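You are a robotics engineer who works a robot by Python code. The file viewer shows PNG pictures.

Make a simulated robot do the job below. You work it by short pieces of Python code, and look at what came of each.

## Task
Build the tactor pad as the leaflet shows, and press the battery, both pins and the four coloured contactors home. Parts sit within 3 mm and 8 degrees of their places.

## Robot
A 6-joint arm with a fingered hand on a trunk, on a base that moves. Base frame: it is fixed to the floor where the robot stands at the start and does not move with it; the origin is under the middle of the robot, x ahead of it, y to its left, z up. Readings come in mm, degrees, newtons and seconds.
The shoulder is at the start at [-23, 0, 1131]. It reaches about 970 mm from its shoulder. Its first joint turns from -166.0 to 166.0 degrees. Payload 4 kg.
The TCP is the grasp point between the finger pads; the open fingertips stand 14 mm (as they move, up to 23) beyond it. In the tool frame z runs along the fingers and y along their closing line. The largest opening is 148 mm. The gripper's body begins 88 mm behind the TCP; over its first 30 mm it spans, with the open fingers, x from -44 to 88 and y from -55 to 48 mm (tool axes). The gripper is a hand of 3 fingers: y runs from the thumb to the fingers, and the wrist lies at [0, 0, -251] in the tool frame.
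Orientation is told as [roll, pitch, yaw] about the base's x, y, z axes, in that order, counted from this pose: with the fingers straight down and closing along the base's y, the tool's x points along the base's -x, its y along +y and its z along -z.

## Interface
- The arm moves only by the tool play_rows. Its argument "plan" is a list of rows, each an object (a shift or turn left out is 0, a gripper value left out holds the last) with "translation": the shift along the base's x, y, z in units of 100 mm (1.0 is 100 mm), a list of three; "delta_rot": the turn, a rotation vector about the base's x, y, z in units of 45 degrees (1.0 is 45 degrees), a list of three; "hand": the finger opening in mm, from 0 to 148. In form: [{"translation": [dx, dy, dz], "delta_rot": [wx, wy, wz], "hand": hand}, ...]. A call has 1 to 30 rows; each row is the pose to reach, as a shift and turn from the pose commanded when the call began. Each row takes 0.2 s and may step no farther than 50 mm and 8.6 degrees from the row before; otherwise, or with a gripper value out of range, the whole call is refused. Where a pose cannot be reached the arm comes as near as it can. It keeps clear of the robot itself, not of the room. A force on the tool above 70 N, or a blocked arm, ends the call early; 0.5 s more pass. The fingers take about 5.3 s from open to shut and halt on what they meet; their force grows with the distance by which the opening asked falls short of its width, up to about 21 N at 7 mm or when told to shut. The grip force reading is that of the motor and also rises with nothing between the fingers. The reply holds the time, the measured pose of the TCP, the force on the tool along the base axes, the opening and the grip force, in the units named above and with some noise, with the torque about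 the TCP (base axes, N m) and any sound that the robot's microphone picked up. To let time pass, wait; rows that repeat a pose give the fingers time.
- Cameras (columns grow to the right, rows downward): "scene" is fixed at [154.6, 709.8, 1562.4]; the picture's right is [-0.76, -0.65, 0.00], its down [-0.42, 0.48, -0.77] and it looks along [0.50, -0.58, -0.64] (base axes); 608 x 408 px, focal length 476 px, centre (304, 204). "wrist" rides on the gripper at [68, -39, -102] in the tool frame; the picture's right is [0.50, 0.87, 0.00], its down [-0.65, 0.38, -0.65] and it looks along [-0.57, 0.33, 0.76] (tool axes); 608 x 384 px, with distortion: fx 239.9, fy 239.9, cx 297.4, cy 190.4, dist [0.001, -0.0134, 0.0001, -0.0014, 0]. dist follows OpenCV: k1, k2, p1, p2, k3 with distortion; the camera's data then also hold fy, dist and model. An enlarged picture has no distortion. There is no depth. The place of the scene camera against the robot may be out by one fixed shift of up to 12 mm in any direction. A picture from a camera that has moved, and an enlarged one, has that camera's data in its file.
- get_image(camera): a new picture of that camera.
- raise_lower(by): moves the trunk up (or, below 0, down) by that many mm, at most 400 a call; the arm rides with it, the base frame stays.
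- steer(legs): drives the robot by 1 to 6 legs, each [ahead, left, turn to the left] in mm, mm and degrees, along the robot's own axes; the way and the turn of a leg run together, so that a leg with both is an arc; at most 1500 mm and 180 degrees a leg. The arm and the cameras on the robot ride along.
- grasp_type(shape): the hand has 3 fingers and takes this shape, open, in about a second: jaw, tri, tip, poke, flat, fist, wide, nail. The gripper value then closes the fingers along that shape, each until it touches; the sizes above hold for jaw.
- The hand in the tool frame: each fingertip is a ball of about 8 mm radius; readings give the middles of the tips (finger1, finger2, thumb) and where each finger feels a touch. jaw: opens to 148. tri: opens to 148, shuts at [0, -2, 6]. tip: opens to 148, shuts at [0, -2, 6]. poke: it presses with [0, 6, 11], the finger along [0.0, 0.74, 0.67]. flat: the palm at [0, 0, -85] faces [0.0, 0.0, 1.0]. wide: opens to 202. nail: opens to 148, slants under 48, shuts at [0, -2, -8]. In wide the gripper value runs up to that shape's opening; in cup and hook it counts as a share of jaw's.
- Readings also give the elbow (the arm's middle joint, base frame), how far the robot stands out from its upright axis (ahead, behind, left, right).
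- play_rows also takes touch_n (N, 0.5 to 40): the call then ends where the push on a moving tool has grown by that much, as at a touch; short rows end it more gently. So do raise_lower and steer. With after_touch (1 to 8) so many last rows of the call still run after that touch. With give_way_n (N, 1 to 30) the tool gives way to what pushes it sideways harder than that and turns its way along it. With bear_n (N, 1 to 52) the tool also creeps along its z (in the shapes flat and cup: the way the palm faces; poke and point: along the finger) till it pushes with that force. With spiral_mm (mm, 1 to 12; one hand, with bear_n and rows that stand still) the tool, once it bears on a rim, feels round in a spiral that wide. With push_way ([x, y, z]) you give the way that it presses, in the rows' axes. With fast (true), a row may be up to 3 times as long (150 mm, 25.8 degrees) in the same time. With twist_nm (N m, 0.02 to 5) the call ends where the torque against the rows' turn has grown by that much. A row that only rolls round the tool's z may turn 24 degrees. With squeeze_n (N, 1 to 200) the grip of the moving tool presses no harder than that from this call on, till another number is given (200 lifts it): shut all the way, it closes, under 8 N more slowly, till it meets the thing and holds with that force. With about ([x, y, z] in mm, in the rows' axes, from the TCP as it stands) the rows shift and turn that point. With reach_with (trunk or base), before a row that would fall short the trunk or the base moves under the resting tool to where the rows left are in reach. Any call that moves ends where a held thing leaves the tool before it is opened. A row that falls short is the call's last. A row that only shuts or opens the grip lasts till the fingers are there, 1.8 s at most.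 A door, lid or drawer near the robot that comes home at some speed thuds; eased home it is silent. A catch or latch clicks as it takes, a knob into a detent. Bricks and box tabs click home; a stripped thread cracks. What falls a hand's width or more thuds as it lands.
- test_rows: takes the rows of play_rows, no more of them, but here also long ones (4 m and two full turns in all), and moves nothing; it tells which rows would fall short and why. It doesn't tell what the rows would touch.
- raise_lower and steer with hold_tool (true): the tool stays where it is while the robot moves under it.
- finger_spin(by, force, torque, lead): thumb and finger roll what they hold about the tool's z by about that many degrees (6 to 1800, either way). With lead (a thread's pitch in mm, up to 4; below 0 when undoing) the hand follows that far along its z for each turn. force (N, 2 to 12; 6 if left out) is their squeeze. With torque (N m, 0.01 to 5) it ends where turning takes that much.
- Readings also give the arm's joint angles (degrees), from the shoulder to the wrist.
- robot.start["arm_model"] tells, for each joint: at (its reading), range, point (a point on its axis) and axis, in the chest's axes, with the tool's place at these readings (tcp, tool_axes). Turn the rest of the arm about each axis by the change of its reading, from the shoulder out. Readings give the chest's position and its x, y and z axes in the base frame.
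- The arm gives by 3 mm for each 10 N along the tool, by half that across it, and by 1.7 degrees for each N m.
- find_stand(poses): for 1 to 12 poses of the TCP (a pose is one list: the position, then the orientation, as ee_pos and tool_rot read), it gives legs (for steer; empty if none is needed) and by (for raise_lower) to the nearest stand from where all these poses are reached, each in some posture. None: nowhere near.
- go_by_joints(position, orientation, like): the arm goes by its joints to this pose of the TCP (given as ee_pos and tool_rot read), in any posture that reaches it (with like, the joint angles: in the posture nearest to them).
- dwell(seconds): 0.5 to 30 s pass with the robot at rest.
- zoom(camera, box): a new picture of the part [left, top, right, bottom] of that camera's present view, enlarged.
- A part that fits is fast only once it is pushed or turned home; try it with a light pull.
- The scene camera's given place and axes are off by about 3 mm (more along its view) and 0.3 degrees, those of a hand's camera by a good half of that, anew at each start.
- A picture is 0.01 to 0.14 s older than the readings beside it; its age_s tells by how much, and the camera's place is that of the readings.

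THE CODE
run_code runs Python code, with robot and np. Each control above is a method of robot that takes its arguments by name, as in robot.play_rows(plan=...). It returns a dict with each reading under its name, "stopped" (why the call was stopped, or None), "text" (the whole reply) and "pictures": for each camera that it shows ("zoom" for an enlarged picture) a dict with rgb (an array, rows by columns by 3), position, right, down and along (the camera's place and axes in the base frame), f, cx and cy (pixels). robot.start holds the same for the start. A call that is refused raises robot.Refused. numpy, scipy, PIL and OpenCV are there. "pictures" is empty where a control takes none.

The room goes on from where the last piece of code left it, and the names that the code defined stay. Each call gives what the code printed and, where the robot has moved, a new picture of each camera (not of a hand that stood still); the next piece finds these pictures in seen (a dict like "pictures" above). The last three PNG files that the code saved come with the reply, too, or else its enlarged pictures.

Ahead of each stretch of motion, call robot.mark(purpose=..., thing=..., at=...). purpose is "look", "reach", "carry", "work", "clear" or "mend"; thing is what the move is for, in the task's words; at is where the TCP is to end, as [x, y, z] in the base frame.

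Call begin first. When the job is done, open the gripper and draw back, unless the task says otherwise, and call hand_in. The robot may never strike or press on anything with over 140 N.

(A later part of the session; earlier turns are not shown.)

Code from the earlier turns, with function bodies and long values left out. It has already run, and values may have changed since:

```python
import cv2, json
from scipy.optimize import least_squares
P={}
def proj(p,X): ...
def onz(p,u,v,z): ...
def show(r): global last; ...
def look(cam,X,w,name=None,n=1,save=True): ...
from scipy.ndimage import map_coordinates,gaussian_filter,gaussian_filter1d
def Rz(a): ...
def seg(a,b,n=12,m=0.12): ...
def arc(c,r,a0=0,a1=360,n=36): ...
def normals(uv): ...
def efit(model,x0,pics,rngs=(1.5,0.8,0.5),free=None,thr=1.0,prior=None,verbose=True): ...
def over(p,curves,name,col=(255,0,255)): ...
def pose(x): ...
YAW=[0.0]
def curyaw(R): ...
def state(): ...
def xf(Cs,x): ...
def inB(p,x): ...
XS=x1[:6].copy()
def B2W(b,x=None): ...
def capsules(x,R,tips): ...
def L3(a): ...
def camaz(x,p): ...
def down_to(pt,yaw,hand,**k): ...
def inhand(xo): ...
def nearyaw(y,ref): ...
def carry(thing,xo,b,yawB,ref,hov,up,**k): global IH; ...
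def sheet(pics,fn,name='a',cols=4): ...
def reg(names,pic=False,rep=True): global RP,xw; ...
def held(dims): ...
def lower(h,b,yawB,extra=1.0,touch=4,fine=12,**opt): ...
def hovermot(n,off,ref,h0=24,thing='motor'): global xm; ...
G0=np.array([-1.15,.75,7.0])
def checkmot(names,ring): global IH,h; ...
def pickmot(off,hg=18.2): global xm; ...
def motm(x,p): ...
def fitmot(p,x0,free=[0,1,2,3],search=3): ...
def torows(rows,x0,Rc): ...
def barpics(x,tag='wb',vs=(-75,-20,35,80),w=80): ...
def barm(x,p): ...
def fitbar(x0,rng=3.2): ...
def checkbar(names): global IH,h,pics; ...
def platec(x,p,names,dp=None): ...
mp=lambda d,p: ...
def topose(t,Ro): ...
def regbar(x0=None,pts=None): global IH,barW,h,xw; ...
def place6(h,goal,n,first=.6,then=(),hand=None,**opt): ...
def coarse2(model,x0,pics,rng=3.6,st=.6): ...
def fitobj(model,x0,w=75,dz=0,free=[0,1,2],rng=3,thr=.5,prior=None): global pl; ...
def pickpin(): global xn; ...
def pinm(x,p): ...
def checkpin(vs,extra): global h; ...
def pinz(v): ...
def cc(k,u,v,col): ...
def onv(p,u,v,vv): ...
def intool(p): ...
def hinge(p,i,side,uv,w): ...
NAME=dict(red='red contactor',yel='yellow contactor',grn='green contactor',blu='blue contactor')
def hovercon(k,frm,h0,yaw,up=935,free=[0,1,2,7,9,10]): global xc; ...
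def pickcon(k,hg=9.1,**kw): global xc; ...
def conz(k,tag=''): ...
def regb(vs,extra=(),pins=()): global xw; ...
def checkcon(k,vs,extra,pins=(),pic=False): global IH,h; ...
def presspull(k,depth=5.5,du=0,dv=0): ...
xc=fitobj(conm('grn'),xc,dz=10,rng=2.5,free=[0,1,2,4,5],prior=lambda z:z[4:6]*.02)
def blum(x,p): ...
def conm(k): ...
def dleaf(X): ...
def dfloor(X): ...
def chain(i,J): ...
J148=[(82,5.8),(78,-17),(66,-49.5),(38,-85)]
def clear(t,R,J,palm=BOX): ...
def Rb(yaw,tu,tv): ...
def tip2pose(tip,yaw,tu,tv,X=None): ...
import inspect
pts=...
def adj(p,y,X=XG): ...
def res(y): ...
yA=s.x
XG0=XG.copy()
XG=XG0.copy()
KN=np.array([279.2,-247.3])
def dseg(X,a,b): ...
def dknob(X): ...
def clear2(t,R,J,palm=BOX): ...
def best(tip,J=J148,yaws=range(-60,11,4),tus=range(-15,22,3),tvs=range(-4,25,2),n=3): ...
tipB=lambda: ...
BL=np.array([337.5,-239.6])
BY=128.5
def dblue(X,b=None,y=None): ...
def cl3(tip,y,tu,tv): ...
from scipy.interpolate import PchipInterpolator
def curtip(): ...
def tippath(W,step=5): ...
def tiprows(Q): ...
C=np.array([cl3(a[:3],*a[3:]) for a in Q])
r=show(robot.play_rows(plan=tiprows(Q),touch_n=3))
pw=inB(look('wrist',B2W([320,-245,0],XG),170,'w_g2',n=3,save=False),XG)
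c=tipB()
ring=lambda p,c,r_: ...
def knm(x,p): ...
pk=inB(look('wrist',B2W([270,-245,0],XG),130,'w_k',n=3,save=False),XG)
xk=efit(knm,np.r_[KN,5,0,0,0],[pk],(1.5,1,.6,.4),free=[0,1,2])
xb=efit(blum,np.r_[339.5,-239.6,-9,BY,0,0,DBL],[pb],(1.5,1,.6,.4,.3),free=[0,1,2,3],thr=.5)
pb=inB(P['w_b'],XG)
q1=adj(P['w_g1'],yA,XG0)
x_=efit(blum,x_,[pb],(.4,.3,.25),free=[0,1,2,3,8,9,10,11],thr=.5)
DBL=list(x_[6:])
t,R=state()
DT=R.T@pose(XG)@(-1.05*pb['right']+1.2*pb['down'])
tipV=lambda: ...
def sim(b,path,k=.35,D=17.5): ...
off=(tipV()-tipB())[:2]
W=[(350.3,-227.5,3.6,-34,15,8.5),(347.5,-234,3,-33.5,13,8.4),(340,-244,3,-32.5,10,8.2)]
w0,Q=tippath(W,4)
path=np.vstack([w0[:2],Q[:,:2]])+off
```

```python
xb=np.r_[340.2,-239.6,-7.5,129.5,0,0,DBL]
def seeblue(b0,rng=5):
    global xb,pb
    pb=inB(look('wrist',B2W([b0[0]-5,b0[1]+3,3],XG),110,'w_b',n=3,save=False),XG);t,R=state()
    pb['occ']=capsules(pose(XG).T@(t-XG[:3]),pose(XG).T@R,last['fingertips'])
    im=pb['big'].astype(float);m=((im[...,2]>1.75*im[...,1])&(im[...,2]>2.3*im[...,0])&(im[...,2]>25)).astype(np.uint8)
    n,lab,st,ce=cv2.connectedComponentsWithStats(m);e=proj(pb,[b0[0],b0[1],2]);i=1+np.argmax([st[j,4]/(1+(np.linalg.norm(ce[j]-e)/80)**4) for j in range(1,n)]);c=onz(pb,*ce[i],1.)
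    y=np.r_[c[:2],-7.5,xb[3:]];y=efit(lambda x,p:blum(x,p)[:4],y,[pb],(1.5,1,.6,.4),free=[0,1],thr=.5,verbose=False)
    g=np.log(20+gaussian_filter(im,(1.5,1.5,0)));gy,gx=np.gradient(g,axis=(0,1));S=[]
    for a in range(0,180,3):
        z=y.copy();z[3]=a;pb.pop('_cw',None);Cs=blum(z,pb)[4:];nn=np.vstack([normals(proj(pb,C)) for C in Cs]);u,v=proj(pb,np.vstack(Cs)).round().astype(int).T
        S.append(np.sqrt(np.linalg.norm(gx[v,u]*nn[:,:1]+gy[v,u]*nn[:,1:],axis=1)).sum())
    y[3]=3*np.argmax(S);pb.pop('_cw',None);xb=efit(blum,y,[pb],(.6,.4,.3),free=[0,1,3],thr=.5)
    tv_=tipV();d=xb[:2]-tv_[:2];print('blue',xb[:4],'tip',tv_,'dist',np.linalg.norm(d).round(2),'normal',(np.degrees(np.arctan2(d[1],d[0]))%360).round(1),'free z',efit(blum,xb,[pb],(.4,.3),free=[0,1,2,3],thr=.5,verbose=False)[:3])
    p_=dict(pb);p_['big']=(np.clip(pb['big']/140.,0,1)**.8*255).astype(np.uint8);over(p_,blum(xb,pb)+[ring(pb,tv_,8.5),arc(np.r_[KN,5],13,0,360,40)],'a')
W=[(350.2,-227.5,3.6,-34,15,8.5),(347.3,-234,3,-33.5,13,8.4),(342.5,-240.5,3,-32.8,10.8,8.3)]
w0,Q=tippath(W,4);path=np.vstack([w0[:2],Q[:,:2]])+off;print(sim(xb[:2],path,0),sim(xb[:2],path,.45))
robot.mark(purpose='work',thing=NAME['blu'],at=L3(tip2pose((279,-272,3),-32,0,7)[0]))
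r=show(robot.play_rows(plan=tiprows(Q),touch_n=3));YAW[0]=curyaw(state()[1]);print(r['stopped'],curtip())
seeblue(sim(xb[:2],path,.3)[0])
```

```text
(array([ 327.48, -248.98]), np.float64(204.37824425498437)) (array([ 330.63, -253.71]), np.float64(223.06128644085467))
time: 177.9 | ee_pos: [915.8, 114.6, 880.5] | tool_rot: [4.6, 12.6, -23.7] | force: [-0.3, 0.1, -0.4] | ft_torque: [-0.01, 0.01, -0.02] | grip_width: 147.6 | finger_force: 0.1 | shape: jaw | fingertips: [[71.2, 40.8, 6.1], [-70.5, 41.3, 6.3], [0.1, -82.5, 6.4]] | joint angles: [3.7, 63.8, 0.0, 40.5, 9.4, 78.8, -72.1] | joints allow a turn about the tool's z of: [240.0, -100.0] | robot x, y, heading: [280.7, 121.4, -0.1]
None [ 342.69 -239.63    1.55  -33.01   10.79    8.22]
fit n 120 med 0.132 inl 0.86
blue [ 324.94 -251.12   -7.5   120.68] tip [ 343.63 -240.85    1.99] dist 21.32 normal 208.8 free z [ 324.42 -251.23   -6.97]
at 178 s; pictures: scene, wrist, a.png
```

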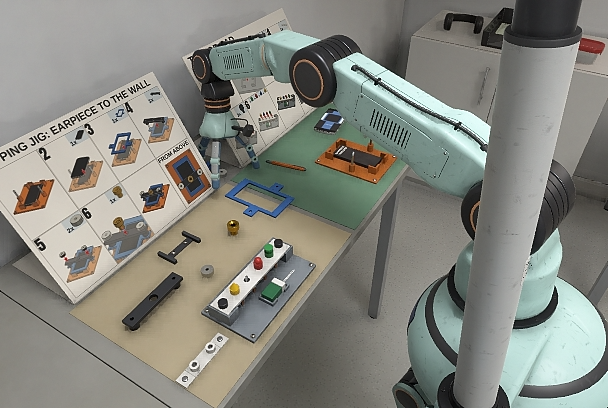

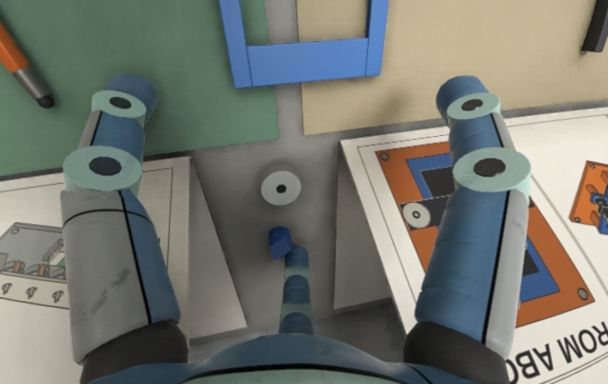

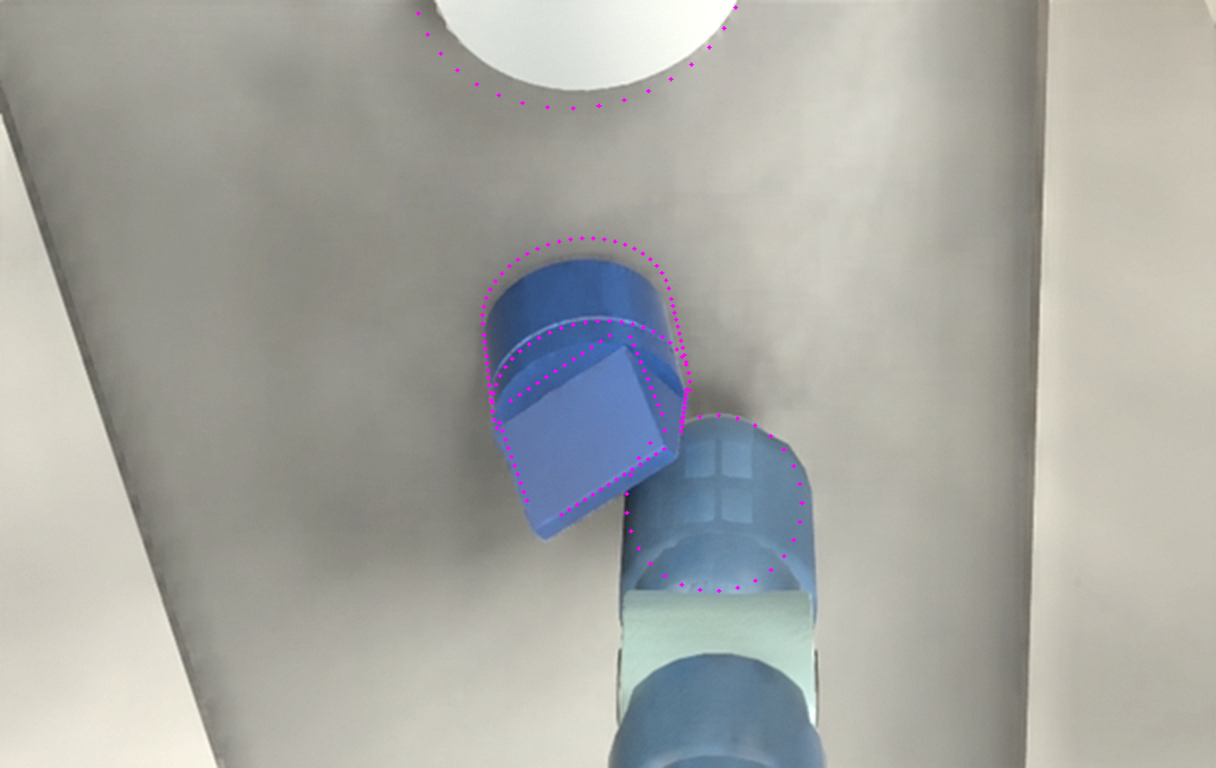

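```python
def searchblue(p,y,rng=6,st=.6,yaws=range(0,180,6)):
    g=np.log(20+gaussian_filter(p['big'].astype(np.float32),(2.5,2.5,0)));gy,gx=np.gradient(g,axis=(0,1));a=np.arange(-rng,rng+.01,st);d=np.stack(np.meshgrid(a,a,[0],indexing='ij'),-1).reshape(-1,3);bst=(-1,)
    for yw in yaws:
        z=y.copy();z[3]=yw;p.pop('_cw',None);p.pop('_c',None);Cs=blum(z,p);nn=np.vstack([normals(proj(p,C)) for C in Cs]);C=np.vstack(Cs);uv=proj(p,C[None]+d[:,None]).round().astype(int);u,v=uv[...,0].clip(0,gx.shape[1]-1),uv[...,1].clip(0,gx.shape[0]-1)
        s=np.sqrt(np.linalg.norm(gx[v,u]*nn[None,:,:1]+gy[v,u]*nn[None,:,1:],axis=2)).sum(1)
        if s.max()>bst[0]: z[:3]+=d[s.argmax()];bst=(s.max(),z)
    p.pop('_cw',None);p.pop('_c',None);return bst[1]
def seeblue(b0,rng=7):
    global xb,pb,xk
    pb=inB(look('wrist',B2W([b0[0]-5,b0[1]+3,3],XG),110,'w_b',n=3,save=False),XG);pb['occ']=[]
    pk=inB(look('wrist',B2W([279,-247,0],XG),70,'w_k',n=2,save=False),XG);t,R=state();pk['occ']=capsules(pose(XG).T@(t-XG[:3]),pose(XG).T@R,last['fingertips'])
    xk=efit(knm,np.r_[KN,5,0,0,0],[pk],(2,1.5,1,.6,.4),free=[0,1,2],verbose=False);print('knob',xk[:3])
    y=searchblue(pb,np.r_[b0[:2],-7.5,xb[3:]],rng);xb=efit(blum,y,[pb],(.6,.4,.3),free=[0,1,3],thr=.5)
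    tv_=tipV();d=xb[:2]-tv_[:2];print('blue',xb[:4],'tip',tv_,'dist',np.linalg.norm(d).round(2),'normal',(np.degrees(np.arctan2(d[1],d[0]))%360).round(1),'free z',efit(blum,xb,[pb],(.4,.3),free=[0,1,2,3],thr=.5,verbose=False)[:3])
    p_=dict(pb);p_['big']=(np.clip(pb['big']/160.,0,1)**.8*255).astype(np.uint8);over(p_,blum(xb,pb)+[ring(pb,tv_,8.5),arc(np.r_[KN,5],13,0,360,40)],'a')
seeblue([327,-251])
pa=path.copy();pa+=np.linspace(0,1,len(pa))[:,None]*(tipV()[:2]-pa[-1])
for k in(0,.15,.3,.45): print(k,sim([340.2,-239.6],pa,k,18.5))
```

```text
knob [ 279.97 -246.11    2.22]
fit n 132 med 0.083 inl 0.95
blue [ 327.36 -251.5    -7.5   120.66] tip [ 343.63 -240.85    1.99] dist 19.45 normal 213.2 free z [ 328.97 -251.43   -9.27]
0 (array([ 327.62, -250.13]), np.float64(210.11530307965137))
0.15 (array([ 328.76, -251.86]), np.float64(216.52211005672942))
0.3 (array([ 329.85, -253.19]), np.float64(221.86425448132687))
0.45 (array([ 330.84, -254.21]), np.float64(226.25546574907887))
at 178 s; pictures: a.png
```

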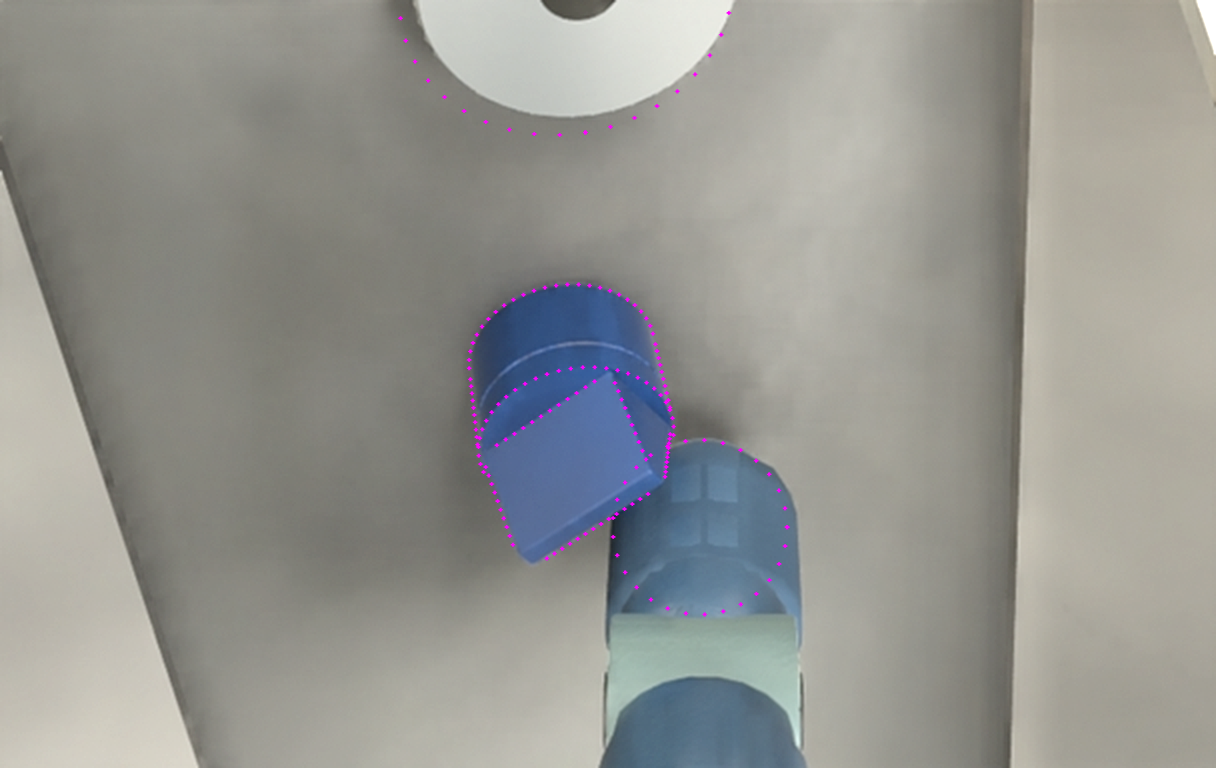

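```python
def dragplan(b,goal,ang,ori,dz=0,k=.15,D=18.0):
    c=curtip();tv_=tipV()[:2];off=tv_-c[:2];b=np.array(b,float);b=tv_+(b-tv_)/np.linalg.norm(b-tv_)*max(D,min(np.linalg.norm(b-tv_),D+.3))
    e=np.array(goal)-D*np.array([np.cos(np.radians(ang)),np.sin(np.radians(ang))]);d=(e-tv_)/np.linalg.norm(e-tv_);nn=np.array([-d[1],d[0]]);N=int(np.ceil(np.linalg.norm(e-tv_)/4.5));f=np.linspace(0,1,N+1)[:,None]
    mk=lambda a:tv_+(e-tv_)*f+nn*a*4*f*(1-f)
    s=least_squares(lambda a:sim(b,mk(a[0]),k,D)[0]-goal,[0.1],diff_step=.05);pa=mk(s.x[0]);print('bow',s.x,[sim(b,pa,k_,D) for k_ in(0,k,.3)])
    return np.c_[pa-off,c[2]+dz*f,c[3:]+(np.array(ori)-c[3:])*f][1:]
sh=np.array([.5,1.3])
Q=dragplan([329,-251.4],np.array([303,-268])+sh,203,(-32,4,8),dz=-.3)
print(np.array([cl3(a[:3]+[-.5,-1.3,1.5],*a[3:]) for a in Q]).round(1))
r=show(robot.play_rows(plan=tiprows(Q),touch_n=3));YAW[0]=curyaw(state()[1]);print(r['stopped'],curtip(),Q[-1])
seeblue([303,-267])
```

```text
bow [0.71] [(array([ 302.89, -265.06]), np.float64(197.4195553622317)), (array([ 303.5, -266.7]), np.float64(202.99999999427698)), (array([ 304.06, -267.89]), np.float64(207.1823533009495))]
[[  9.   30.2 115.   30.7   2.5  31.4  37.6  -6.7  33.1   9.9   9.9]
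 [ 10.6  29.1 117.4  28.4   2.5  29.1  34.3  -7.2  31.7  10.9  11. ]
 [ 12.3  28.1 119.9  26.1   2.5  27.2  31.1  -6.   30.3  11.8  12.2]
 [ 14.4  27.  122.5  24.    2.4  25.4  27.9  -2.2  28.9  12.7  13.6]
 [ 16.   25.9 125.2  22.    2.4  23.9  24.9   1.9  27.5  13.7  15.3]
 [ 17.4  24.8 128.   20.2   2.3  22.5  21.9   6.1  26.1  14.6  17.1]
 [ 18.8  23.8 130.8  18.6   2.3  21.4  19.1  10.3  24.8  15.6  19.1]]
time: 179.7 | ee_pos: [894.7, 93.9, 879.1] | tool_rot: [-0.6, 9.0, -23.5] | force: [0.0, 0.5, -0.5] | ft_torque: [0.02, -0.03, 0.0] | grip_width: 147.6 | finger_force: 0.1 | shape: jaw | fingertips: [[71.2, 40.8, 6.1], [-70.5, 41.3, 6.3], [0.1, -82.5, 6.4]] | joint angles: [3.2, 57.2, 0.0, 54.1, 3.1, 70.0, -71.2] | joints allow a turn about the tool's z of: [240.0, -100.0] | robot x, y, heading: [280.7, 121.4, -0.1]
None [ 320.31 -258.09    2.58  -31.89    4.31    7.86] [ 319.13 -258.45    1.25  -32.      4.      8.  ]
knob [ 281.24 -247.25    5.52]
fit n 132 med 0.082 inl 0.86
blue [ 310.44 -272.1    -7.5   123.12] tip [ 321.27 -259.22    3.16] dist 16.83 normal 230.0 free z [ 308.78 -272.1    -5.79]
at 180 s; pictures: scene, wrist, a.png
```

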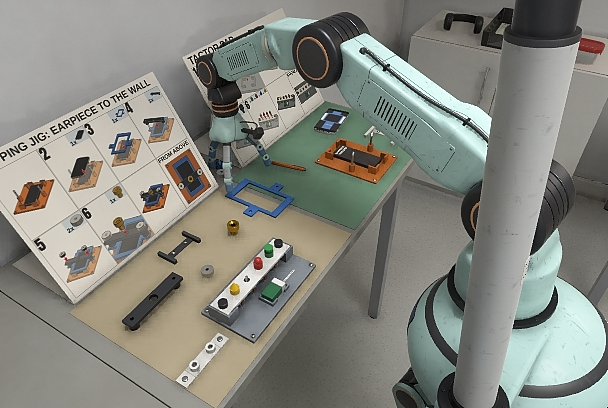

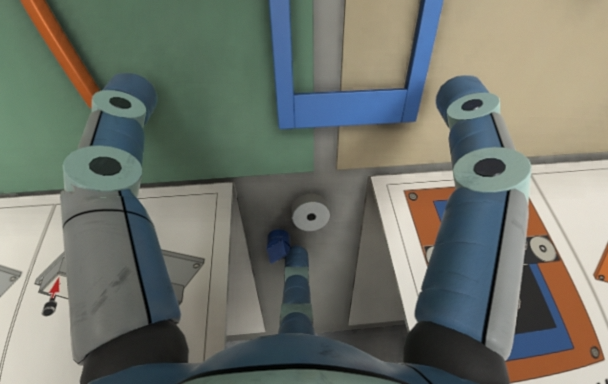

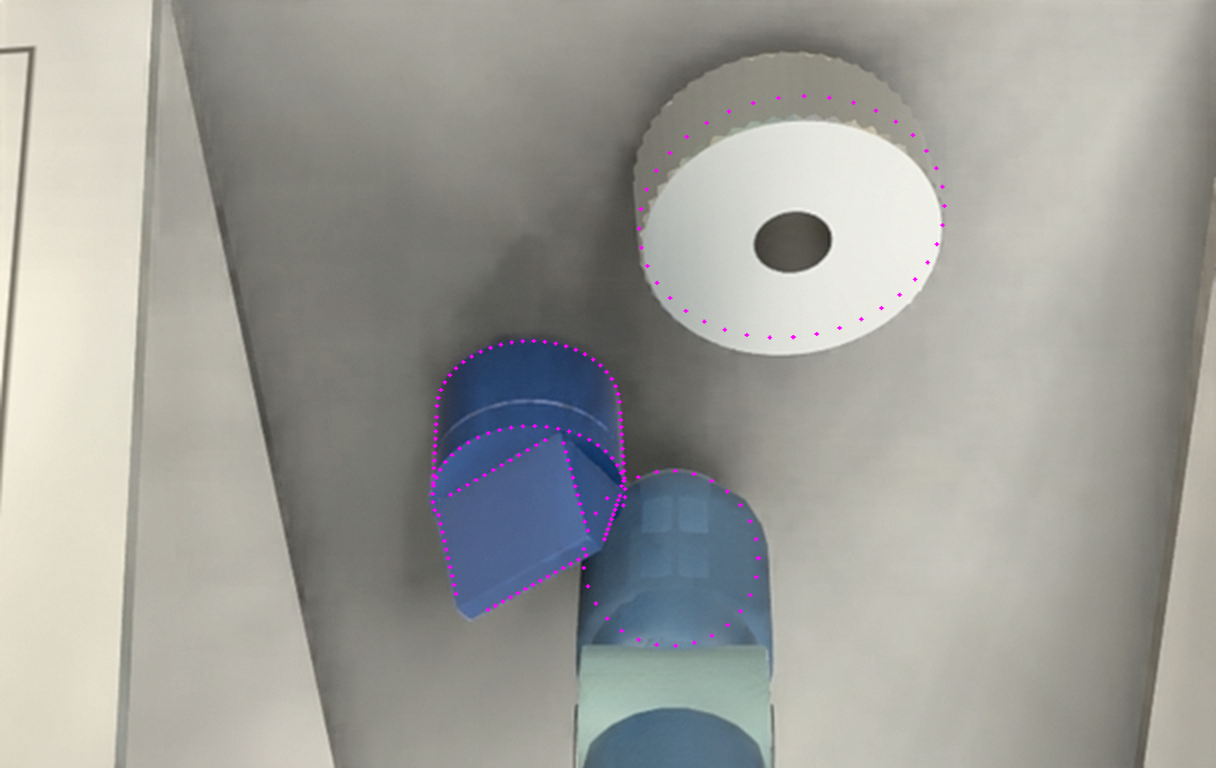

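```python
t,R=state();DT=DT+R.T@pose(XG)@(.3*pb['right'])
c=curtip();tv_=tipV();off=tv_[:2]-c[:2];b=np.array([309.0,-272.1]);print(c,tv_)
pa=[b+r_*np.array([np.cos(np.radians(a)),np.sin(np.radians(a))]) for a,r_ in((32,19.3),(17,19.5),(5,19),(1.2,17))]+[b+[17-s,.35] for s in(4.5,9,13.5,18)]
f=np.linspace(0,1,len(pa)+1)[1:,None];Q=np.c_[np.array(pa)-off,c[2]+0*f,c[3:]+(np.array([-32,1,7.5])-c[3:])*np.minimum(1,f*2.5)]
print(np.array([cl3(a[:3]+[-1.7,0,-.5],*a[3:]) for a in Q]).round(1)[[0,3,-1]])
r=show(robot.play_rows(plan=tiprows(Q),touch_n=3));YAW[0]=curyaw(state()[1]);print(r['stopped'],curtip(),Q[-1])
seeblue([290,-272.5])
```

```text
[ 320.31 -258.09    2.58  -31.89    4.31    7.86] [ 321.28 -258.92    3.18]
[[ 17.2  23.3 127.3  16.4   1.6  19.3  23.4   8.7  22.6  15.2  16.9]
 [ 15.2  16.4 125.9  12.9   1.6  13.6  27.8  17.   19.1  17.3  15.7]
 [ 25.2  16.3 141.1  12.9   1.6  16.2  13.   27.6  19.1  17.3  28.2]]
time: 181.7 | ee_pos: [884.2, 81.1, 880.0] | tool_rot: [-3.2, 6.8, -23.8] | force: [-1.1, -0.1, 0.2] | ft_torque: [0.01, -0.02, 0.01] | grip_width: 147.6 | finger_force: 0.2 | shape: jaw | fingertips: [[71.2, 40.8, 6.1], [-70.5, 41.3, 6.3], [0.1, -82.5, 6.4]] | joint angles: [3.3, 54.3, 0.0, 60.0, -0.2, 66.0, -69.6] | joints allow a turn about the tool's z of: [240.0, -100.0] | robot x, y, heading: [280.7, 121.4, -0.1]
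None [ 307.11 -271.33    2.03  -32.2     0.98    7.56] [ 307.02 -270.92    2.58  -32.      1.      7.5 ]
knob [ 281.2  -246.92    3.08]
fit n 132 med 0.038 inl 0.95
blue [ 288.79 -274.44   -7.5   121.35] tip [ 308.08 -272.13    2.68] dist 19.42 normal 186.8 free z [ 288.92 -274.44   -7.63]
at 182 s; pictures: scene, wrist, a.png
```

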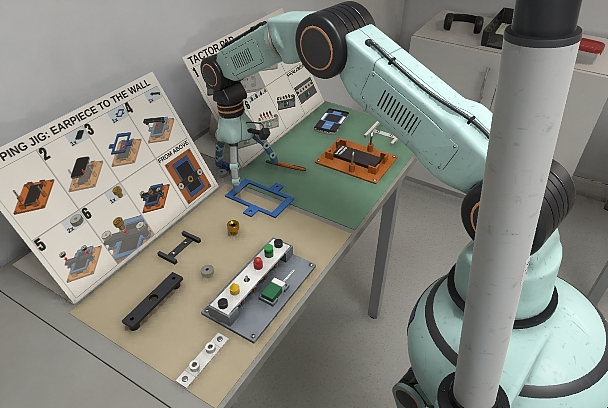

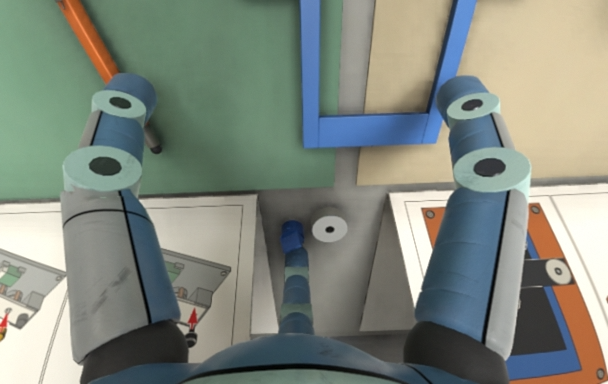

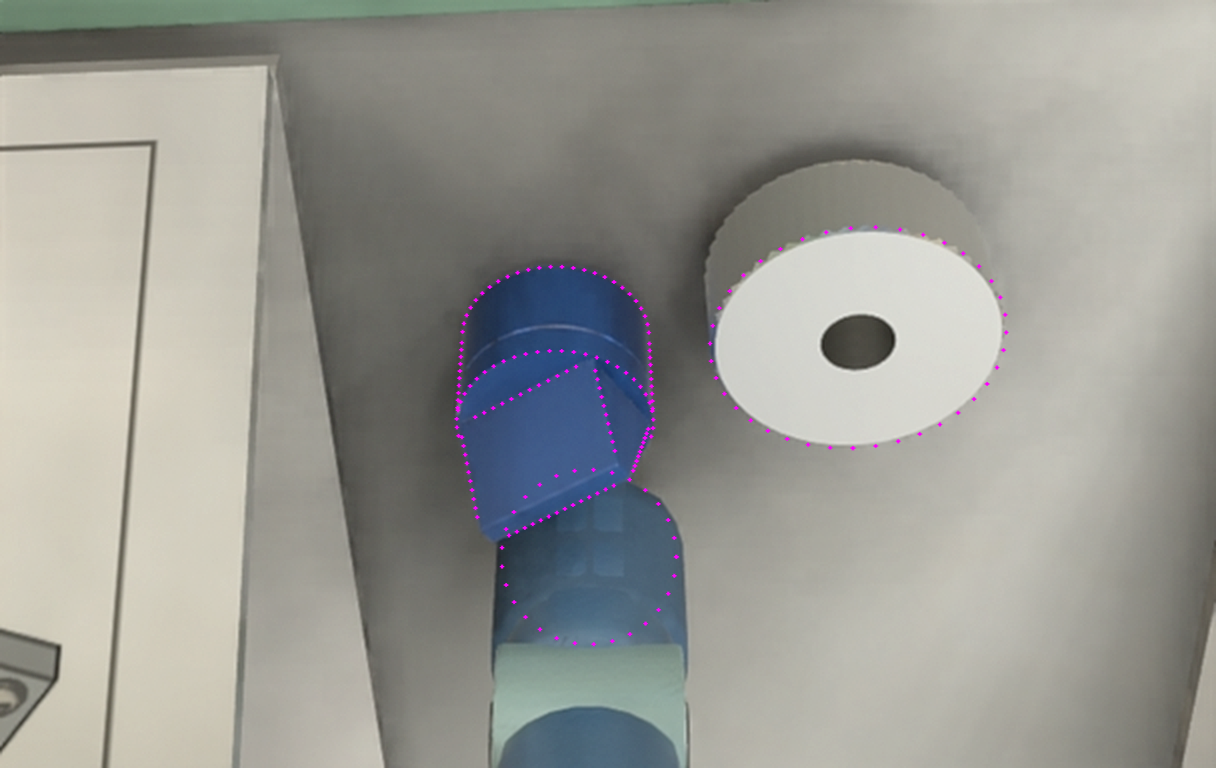

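```python
print('green edge',onz(pb,300,19,-7.5),onz(pb,700,3,-7.5),'leaflet corner',onz(pb,268,66,-4.5),'foot corner',onz(pb,280,56,-6.5))
J24=[(20,5.8),(36.3,-10.3),(50.2,-41.9),(38,-85)]
for u in (259,261,263,265):
    row=[]
    for v in (-265,-267,-269,-271,-273,-275):
        o=[]
        for y in range(-66,-10,2):
            c=clear2(np.r_[u,v,1.5+5.8],Rb(y,0,0),J24);o.append((round(float(min(c[0],c[1]+.7,c[3],c[6]-.3)),1),y))
        row.append(max(o))
    print(u,row)
sh=np.array([1.6,.3])
Q=dragplan([289.3,-274.44],np.array([273.5,-273.3])+sh,167,(-33,0,7.5),dz=.4,D=18.6,k=.2)
print(Q.round(1));print(np.array([cl3(a[:3]+[-1.6,-.3,0],*a[3:]) for a in Q]).round(1))
```

```text
green edge [ 251.21 -294.42   -7.5 ] [ 251.19 -260.16   -7.5 ] leaflet corner [ 253.9  -297.14   -4.5 ] foot corner [ 254.27 -296.41   -6.5 ]
259 [(1.6, -48), (2.7, -46), (3.6, -42), (4.9, -40), (4.7, -42), (3.4, -42)]
261 [(0.8, -46), (1.6, -42), (2.9, -40), (3.9, -38), (3.0, -42), (2.7, -44)]
263 [(-0.2, -42), (0.8, -40), (1.8, -36), (2.1, -36), (1.8, -40), (0.9, -42)]
265 [(-1.1, -38), (0.1, -36), (1.0, -34), (0.7, -36), (0.1, -38), (-0.2, -42)]
bow [5.53] [(array([ 276.02, -270.12]), np.float64(157.68295784505708)), (array([ 275.1, -273. ]), np.float64(166.99999987524203)), (array([ 274.86, -274.21]), np.float64(170.81058551708907))]
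[[ 304.7 -276.5    2.1  -32.4    0.7    7.5]
 [ 301.5 -279.1    2.2  -32.6    0.5    7.5]
 [ 297.3 -279.     2.3  -32.8    0.2    7.5]
 [ 292.3 -276.4    2.4  -33.     0.     7.5]]
[[ 23.6  10.7 142.2  12.7   1.7  13.6  15.8  33.3  18.9  17.8  29.6]
 [ 24.9   8.4 144.8  11.9   1.8  13.   16.   37.4  18.6  18.2  32.5]
 [ 27.7   8.7 148.5  12.    1.9  14.2  13.9  40.3  18.3  18.6  36.1]
 [ 31.9  11.5 153.5  11.8   2.   17.3   9.4  42.5  18.   19.   40.5]]
at 182 s; pictures: none, as the robot has not moved
```

```python
def straight(b,ang,L,ori,D=18.6,dz=0):
    c=curtip();tv_=tipV();off=tv_[:2]-c[:2];n=np.array([np.cos(np.radians(ang)),np.sin(np.radians(ang))]);b=np.array(b)
    pa=[b-n*(D+.1)]+[b+n*(s-D) for s in np.linspace(0,L,int(np.ceil(L/4))+1)[1:]]
    f=np.linspace(0,1,len(pa)+1)[1:,None];return np.c_[np.array(pa)-off,c[2]+dz*f,c[3:]+(np.array(ori)-c[3:])*f]
Q=straight([289.3,-274.44],172.5,16,(-33.5,.5,7.3),dz=.3);print(Q.round(1));print(np.array([cl3(a[:3]+[-1.6,-.3,0],*a[3:]) for a in Q]).round(1)[[0,-1]])
r=show(robot.play_rows(plan=tiprows(Q),touch_n=3));YAW[0]=curyaw(state()[1]);print(r['stopped'],curtip(),Q[-1])
seeblue([273.5,-272.5])
```

```text
[[ 306.9 -276.1    2.1  -32.5    0.9    7.5]
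 [ 302.8 -275.5    2.2  -32.7    0.8    7.5]
 [ 298.8 -275.     2.2  -33.     0.7    7.4]
 [ 294.9 -274.5    2.3  -33.2    0.6    7.4]
 [ 290.9 -274.     2.3  -33.5    0.5    7.3]]
[[ 23.3  11.1 140.4  12.7   1.6  13.4  16.8  31.6  18.9  17.6  27.8]
 [ 33.5  13.6 155.2  11.9   1.9  19.4   6.7  42.1  18.1  18.   41.9]]
time: 183.2 | ee_pos: [867.3, 76.5, 879.4] | tool_rot: [-3.8, 6.6, -24.9] | force: [0.4, 0.2, 0.1] | ft_torque: [0.0, -0.01, 0.04] | grip_width: 147.6 | finger_force: 0.1 | shape: jaw | fingertips: [[71.2, 40.8, 6.1], [-70.5, 41.3, 6.3], [0.1, -82.5, 6.4]] | joint angles: [3.5, 51.3, 0.0, 66.3, -0.9, 62.6, -68.4] | joints allow a turn about the tool's z of: [240.0, -100.0] | robot x, y, heading: [280.7, 121.4, -0.1]
None [ 288.85 -275.15    1.56  -33.21    0.4     7.76] [ 290.91 -273.98    2.33  -33.5     0.5     7.3 ]
knob [ 280.27 -247.97    3.14]
fit n 132 med 0.03 inl 0.97
blue [ 270.91 -272.4    -7.5   122.21] tip [ 289.81 -275.95    2.22] dist 19.23 normal 169.4 free z [ 271.   -272.41   -7.59]
at 183 s; pictures: scene, wrist, a.png
```

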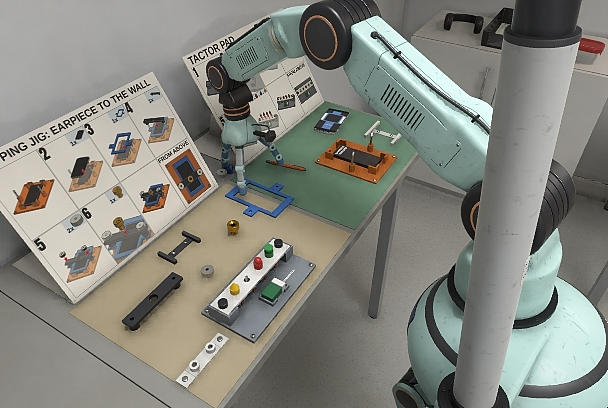

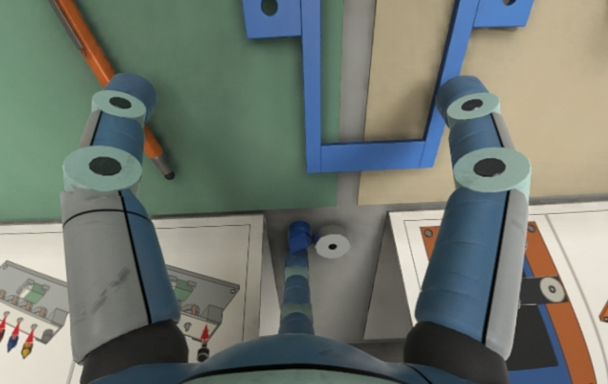

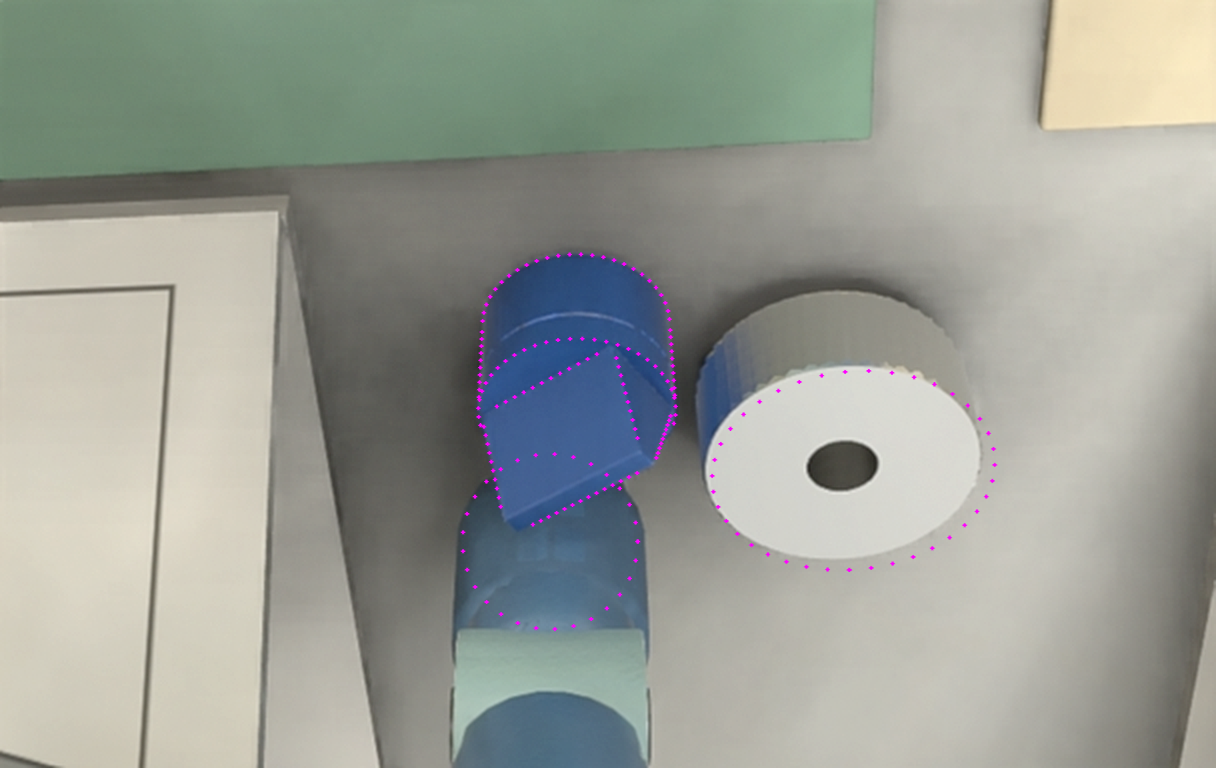

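```python
print('green edge',onz(pb,560,155,-7.5),'corner',onz(pb,870,138,-7.5),'leaflet corner',onz(pb,279,211,-4.5))
for b in[(260.5,-269),(260.5,-270),(260.5,-271),(260.5,-272)]:
    print(b,[(y,tuple(clear2(np.r_[b,1.5+5.8],Rb(y,0,0),J24).round(1)[[0,1,6]].tolist())) for y in(-40,-36,-32,-28)])
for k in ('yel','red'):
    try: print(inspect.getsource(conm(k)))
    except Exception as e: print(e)
print(xc)
p_=look('scene',B2W([0,18,40],XS),130,'a',n=3)
q_=inB(p_,XS);over(q_,[seg([0,v,30.7],[0,v,55.7],6,0) for v in(54,-18)],'a')
```

```text
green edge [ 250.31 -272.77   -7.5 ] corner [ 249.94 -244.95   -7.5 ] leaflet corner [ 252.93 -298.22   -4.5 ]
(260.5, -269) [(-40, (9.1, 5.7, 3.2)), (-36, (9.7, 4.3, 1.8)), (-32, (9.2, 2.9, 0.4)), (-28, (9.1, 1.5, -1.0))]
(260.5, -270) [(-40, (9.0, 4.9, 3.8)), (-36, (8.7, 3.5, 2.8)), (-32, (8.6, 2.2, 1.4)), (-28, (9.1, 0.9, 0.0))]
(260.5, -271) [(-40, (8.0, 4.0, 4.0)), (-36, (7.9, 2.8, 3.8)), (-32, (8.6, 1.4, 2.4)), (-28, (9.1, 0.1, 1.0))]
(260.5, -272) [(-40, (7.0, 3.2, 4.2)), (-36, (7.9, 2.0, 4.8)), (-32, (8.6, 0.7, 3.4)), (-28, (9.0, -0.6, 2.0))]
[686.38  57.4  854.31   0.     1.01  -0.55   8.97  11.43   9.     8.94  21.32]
at 183 s; pictures: a.png
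```

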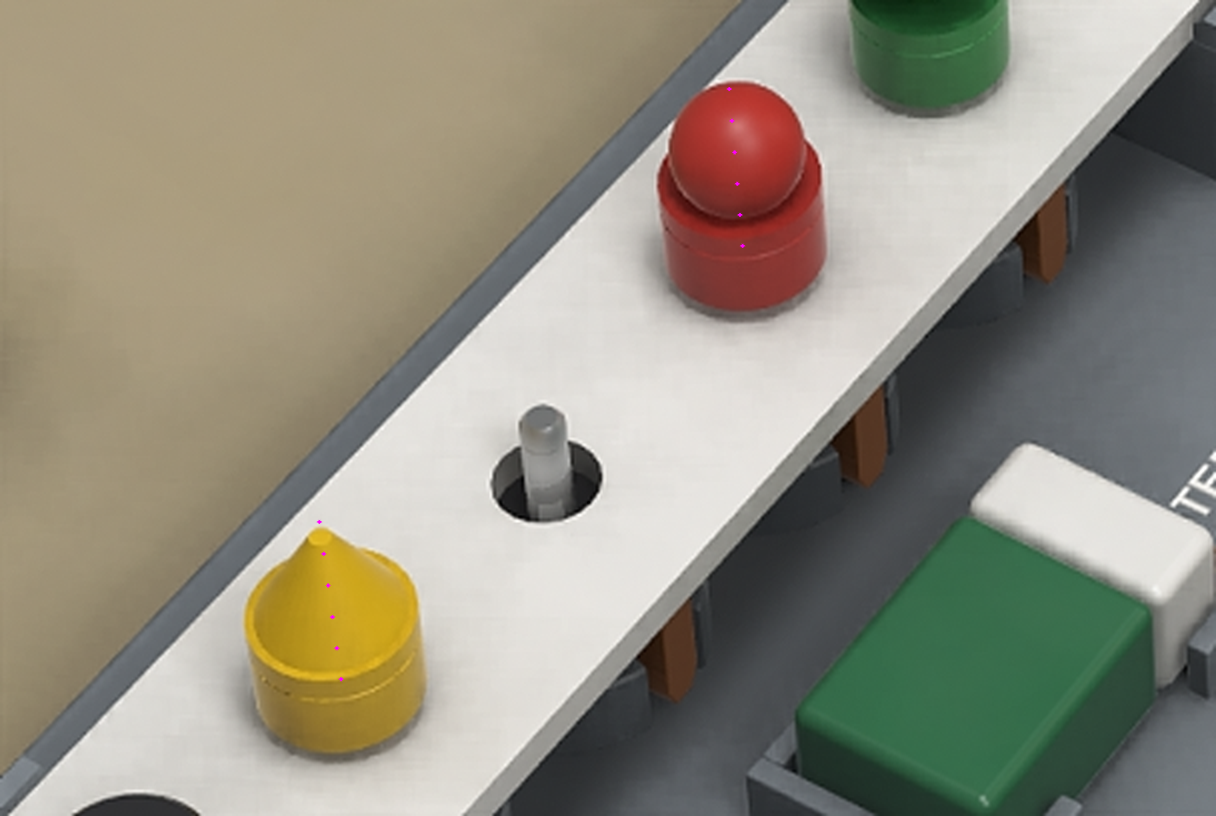

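```python
def nbclear(y,op,dz=0):
    J=[(8+op/2,5.8),(36.3+(op-24)*.35,-10.3),(50.2,-41.9),(38,-85)];R=Rb(y,0,0);F=np.vstack([chain(i,J) for i in range(3)])@R.T+[0,18,30.7+9.5+5.8+dz];o=[]
    for v,prof in((54,[(9,z) for z in np.linspace(0,11.4,8)]+[(8-7*f,11.4+11.4*f) for f in np.linspace(0,1,10)]),(-18,[(9,z) for z in np.linspace(0,11.4,8)]+[(7.2*np.cos(a),16.4+7.2*np.sin(a)) for a in np.linspace(-.5,1.57,12)])):
        rz=np.c_[np.hypot(F[:,0],F[:,1]-v),F[:,2]-30.7];o.append(round(float(np.linalg.norm(rz[:,None]-np.array(prof)[None],axis=2).min()-8.5),1))
    return o
for y in(-164,-160,-156,-152,-148,-144): print(y,nbclear(y,17),nbclear(y,22),nbclear(y,25))
Q=dragplan([270.91,-272.4],[260.9,-271.4],167,(-34.5,1,7),dz=.5,D=19.25,k=.2);print(Q.round(1));print(np.array([cl3(a[:3]+[-.4,.7,0],*a[3:]) for a in Q]).round(1))
r=show(robot.play_rows(plan=tiprows(Q),touch_n=3));YAW[0]=curyaw(state()[1]);print(r['stopped'],curtip(),Q[-1])
seeblue([261,-271.4])
```

```text
-164 [-1.0, 8.1] [-2.3, 7.8] [-3.0, 7.7]
-160 [-0.0, 6.6] [-1.2, 6.2] [-1.9, 6.0]
-156 [1.1, 5.2] [0.1, 4.6] [-0.5, 4.4]
-152 [2.4, 3.8] [1.5, 3.0] [1.1, 2.7]
-148 [3.8, 2.0] [3.0, 1.5] [2.7, 1.1]
-144 [5.2, 0.2] [4.6, -0.3] [4.4, -0.5]
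bow [-3.46] [(array([ 260.89, -271.42]), np.float64(167.07059147592577)), (array([ 260.9, -271.4]), np.float64(167.00000012160243)), (array([ 260.89, -271.43]), np.float64(167.08180893669194))]
[[ 285.5 -272.     1.7  -33.6    0.6    7.5]
 [ 282.1 -271.9    1.9  -34.1    0.8    7.3]
 [ 278.7 -274.9    2.1  -34.5    1.     7. ]]
[[ 36.5  16.5 158.9  11.8   1.3  22.6   2.6  43.9  18.   17.7  44.9]
 [ 37.8  16.4 162.2  11.7   1.4  23.8   2.   46.8  17.9  17.2  48.2]
 [ 39.   13.3 164.8  11.6   1.6  22.5   4.9  51.3  17.8  16.6  51.5]]
time: 184.1 | ee_pos: [857.4, 76.7, 879.4] | tool_rot: [-2.9, 6.0, -26.4] | force: [0.1, -0.7, 0.9] | ft_torque: [0.02, 0.02, -0.04] | grip_width: 147.6 | finger_force: 0.0 | shape: jaw | fingertips: [[71.2, 40.8, 6.1], [-70.5, 41.3, 6.3], [0.1, -82.5, 6.4]] | joint angles: [3.8, 49.3, 0.0, 70.6, 0.1, 59.6, -67.7] | joints allow a turn about the tool's z of: [240.0, -100.0] | robot x, y, heading: [280.7, 121.4, -0.1]
None [ 280.67 -274.62    1.42  -34.74    1.03    6.83] [ 278.7  -274.93    2.06  -34.5     1.      7.  ]
knob [ 282.02 -248.05    1.58]
fit n 132 med 0.062 inl 0.98
blue [ 261.78 -270.92   -7.5   123.36] tip [ 281.59 -275.46    2.08] dist 20.33 normal 167.1 free z [ 262.89 -270.99   -8.71]
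at 184 s; pictures: scene, wrist, a.png
```

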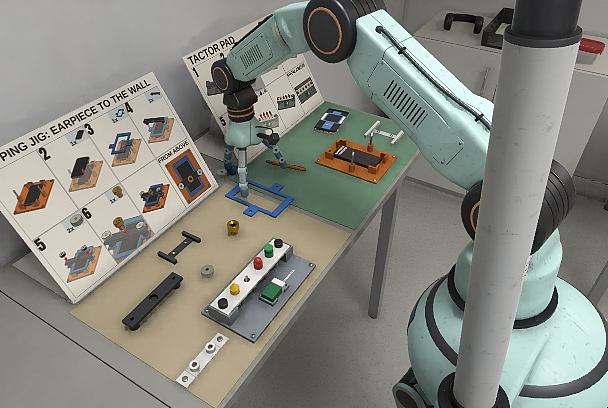

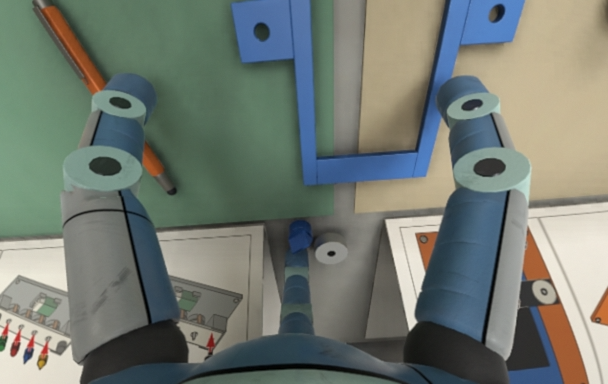

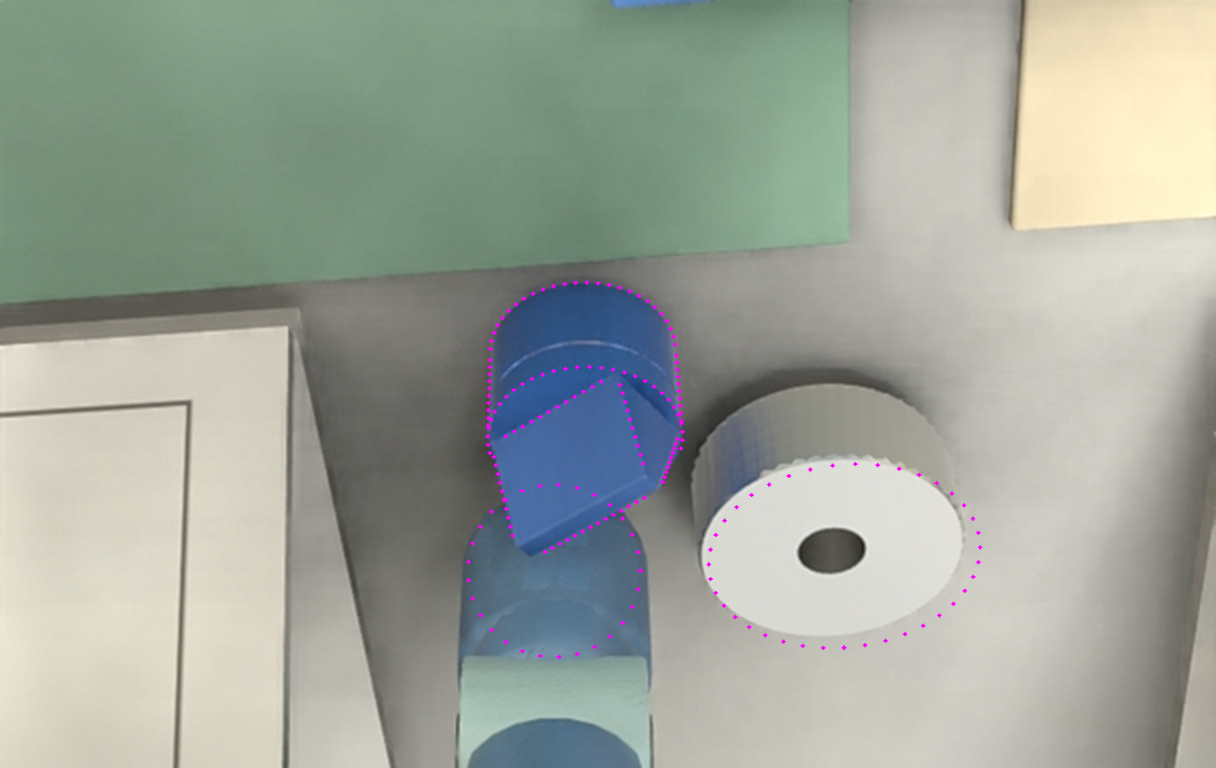

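```python
BL=np.array([261.5,-270.7]);BY=123.4
x0,Rc=state();t0=pose(XG).T@(x0-XG[:3]);c=curtip();gy=-32.5
tg=np.r_[BL,1.5]-Rb(gy,0,0)@G0;print(t0,tg)
W=np.array([np.r_[t0,c[3:]],np.r_[t0+[9,0,10],-34.2,.8,5.8],np.r_[t0+[24,-.8,17],-33.5,.4,3.5],np.r_[tg+[-10,0,28],gy,0,.5],np.r_[tg+[0,0,17],gy,0,0]])
Q=PchipInterpolator([0,2.5,7,16,23],W)(np.arange(1,24))
def Jof(op):
    f=(op-24)/124;J=np.array(J24)*(1-f)+np.array(J148)*f;J[:2,1]+=9*4*f*(1-f);return [tuple(a) for a in J]
for i,a in enumerate(Q):
    op=max(24,148-5.6*(i+1));R=Rb(*a[3:]);F=np.vstack([chain(j,Jof(op)) for j in range(3)])@R.T+a[:3]
    if i<5 or i%3==1: print(i,round(op),F[30].round(1),clear2(a[:3],R,Jof(op)).round(1),round(dblue(F)-8.5,1))
plan=torows([[B2W(a[:3],XG),Rz(XG[3])@Rb(*a[3:]),max(24,148-5.7*(i+1))] for i,a in enumerate(Q)],x0,Rc)
tt=robot.test_rows(plan=plan)['text'];print(tt);assert 'every row' in tt
robot.mark(purpose='reach',thing=NAME['blu'],at=L3(B2W(tg,XG)))
r=show(robot.play_rows(plan=plan));YAW[0]=curyaw(state()[1]);print(r['stopped'],YAW)
xc=np.r_[B2W(np.r_[BL,-7.8],XG),BY+XG[3],0,0,DBL]
xc=fitobj(blum,xc,w=110,dz=10,free=[0,1,2,3]);over(pl,blum(xc,pl),'a')
look('scene',B2W([262,-268,15],XS),150,'b',n=3);
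```

```text
[ 198.85 -268.     18.89] [ 260.13 -270.71    8.5 ]
0 142 [ 280.1 -274.     7.3] [ 38.7  13.5 164.2  15.1   6.8  25.3   5. ] 2.2
1 137 [ 280.9 -273.5   10.7] [ 38.3  13.9 163.5  17.1  10.2  27.4   5.5] 4.4
2 131 [ 281.7 -273.1   12.9] [ 37.4  14.3 162.3  17.9  12.4  28.8   6.2] 5.9
3 126 [ 282.4 -272.8   14.9] [ 37.6  14.5 161.   18.4  14.4  29.9   7.1] 7.2
4 120 [ 283.  -272.7   16.6] [ 37.4  14.7 159.6  18.7  16.1  30.9   8.2] 8.4
7 103 [ 284.8 -272.4   18.7] [ 34.4  14.8 153.6  17.5  18.2  32.6   9.7] 10.7
10 86 [ 286.9 -272.4   19.9] [ 29.9  14.7 146.1  16.2  19.4  34.1  10.9] 13.1
13 70 [ 288.  -272.5   21.7] [ 25.6  14.5 139.1  16.9  21.2  38.8  12.5] 14.7
16 53 [ 286.3 -272.2   23.7] [ 22.5  14.5 133.8  22.1  23.2  47.1  13.7] 13.8
19 36 [ 282.8 -271.8   23.1] [ 18.5  13.6 128.   23.4  22.6  52.6  12.6] 10.5
22 24 [ 280.1 -271.6   19.7] [ 14.5   8.7 122.1  19.9  19.2  54.2   9.5] 5.5
every row is in reach
fingertips at the last pose, as now bent (base frame): [[871.0, 150.0, 879.0], [1000.0, 92.0, 880.0], [885.0, 8.0, 879.0]]
time: 189.2 | ee_pos: [919.0, 83.2, 886.2] | tool_rot: [0.0, -0.2, -24.1] | force: [0.3, 0.0, -0.2] | ft_torque: [-0.02, 0.0, 0.0] | grip_width: 24.3 | finger_force: 0.0 | shape: jaw | fingertips: [[16.3, 8.6, 5.4], [-16.2, 10.2, 4.8], [-0.3, -20.1, 6.6]] | joint angles: [3.1, 53.6, 0.0, 60.0, 0.4, 58.9, -69.2] | joints allow a turn about the tool's z of: [240.0, -100.0] | robot x, y, heading: [280.7, 121.4, -0.1]
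None [np.float64(-24.078504114407774)]
fit n 108 med 0.024 inl 1.0
[923.11  84.31 852.31 131.62   0.     0.  ] from tips [-1.57  1.08 26.95]
at 189 s; pictures: scene, wrist, a.png, b.png
```

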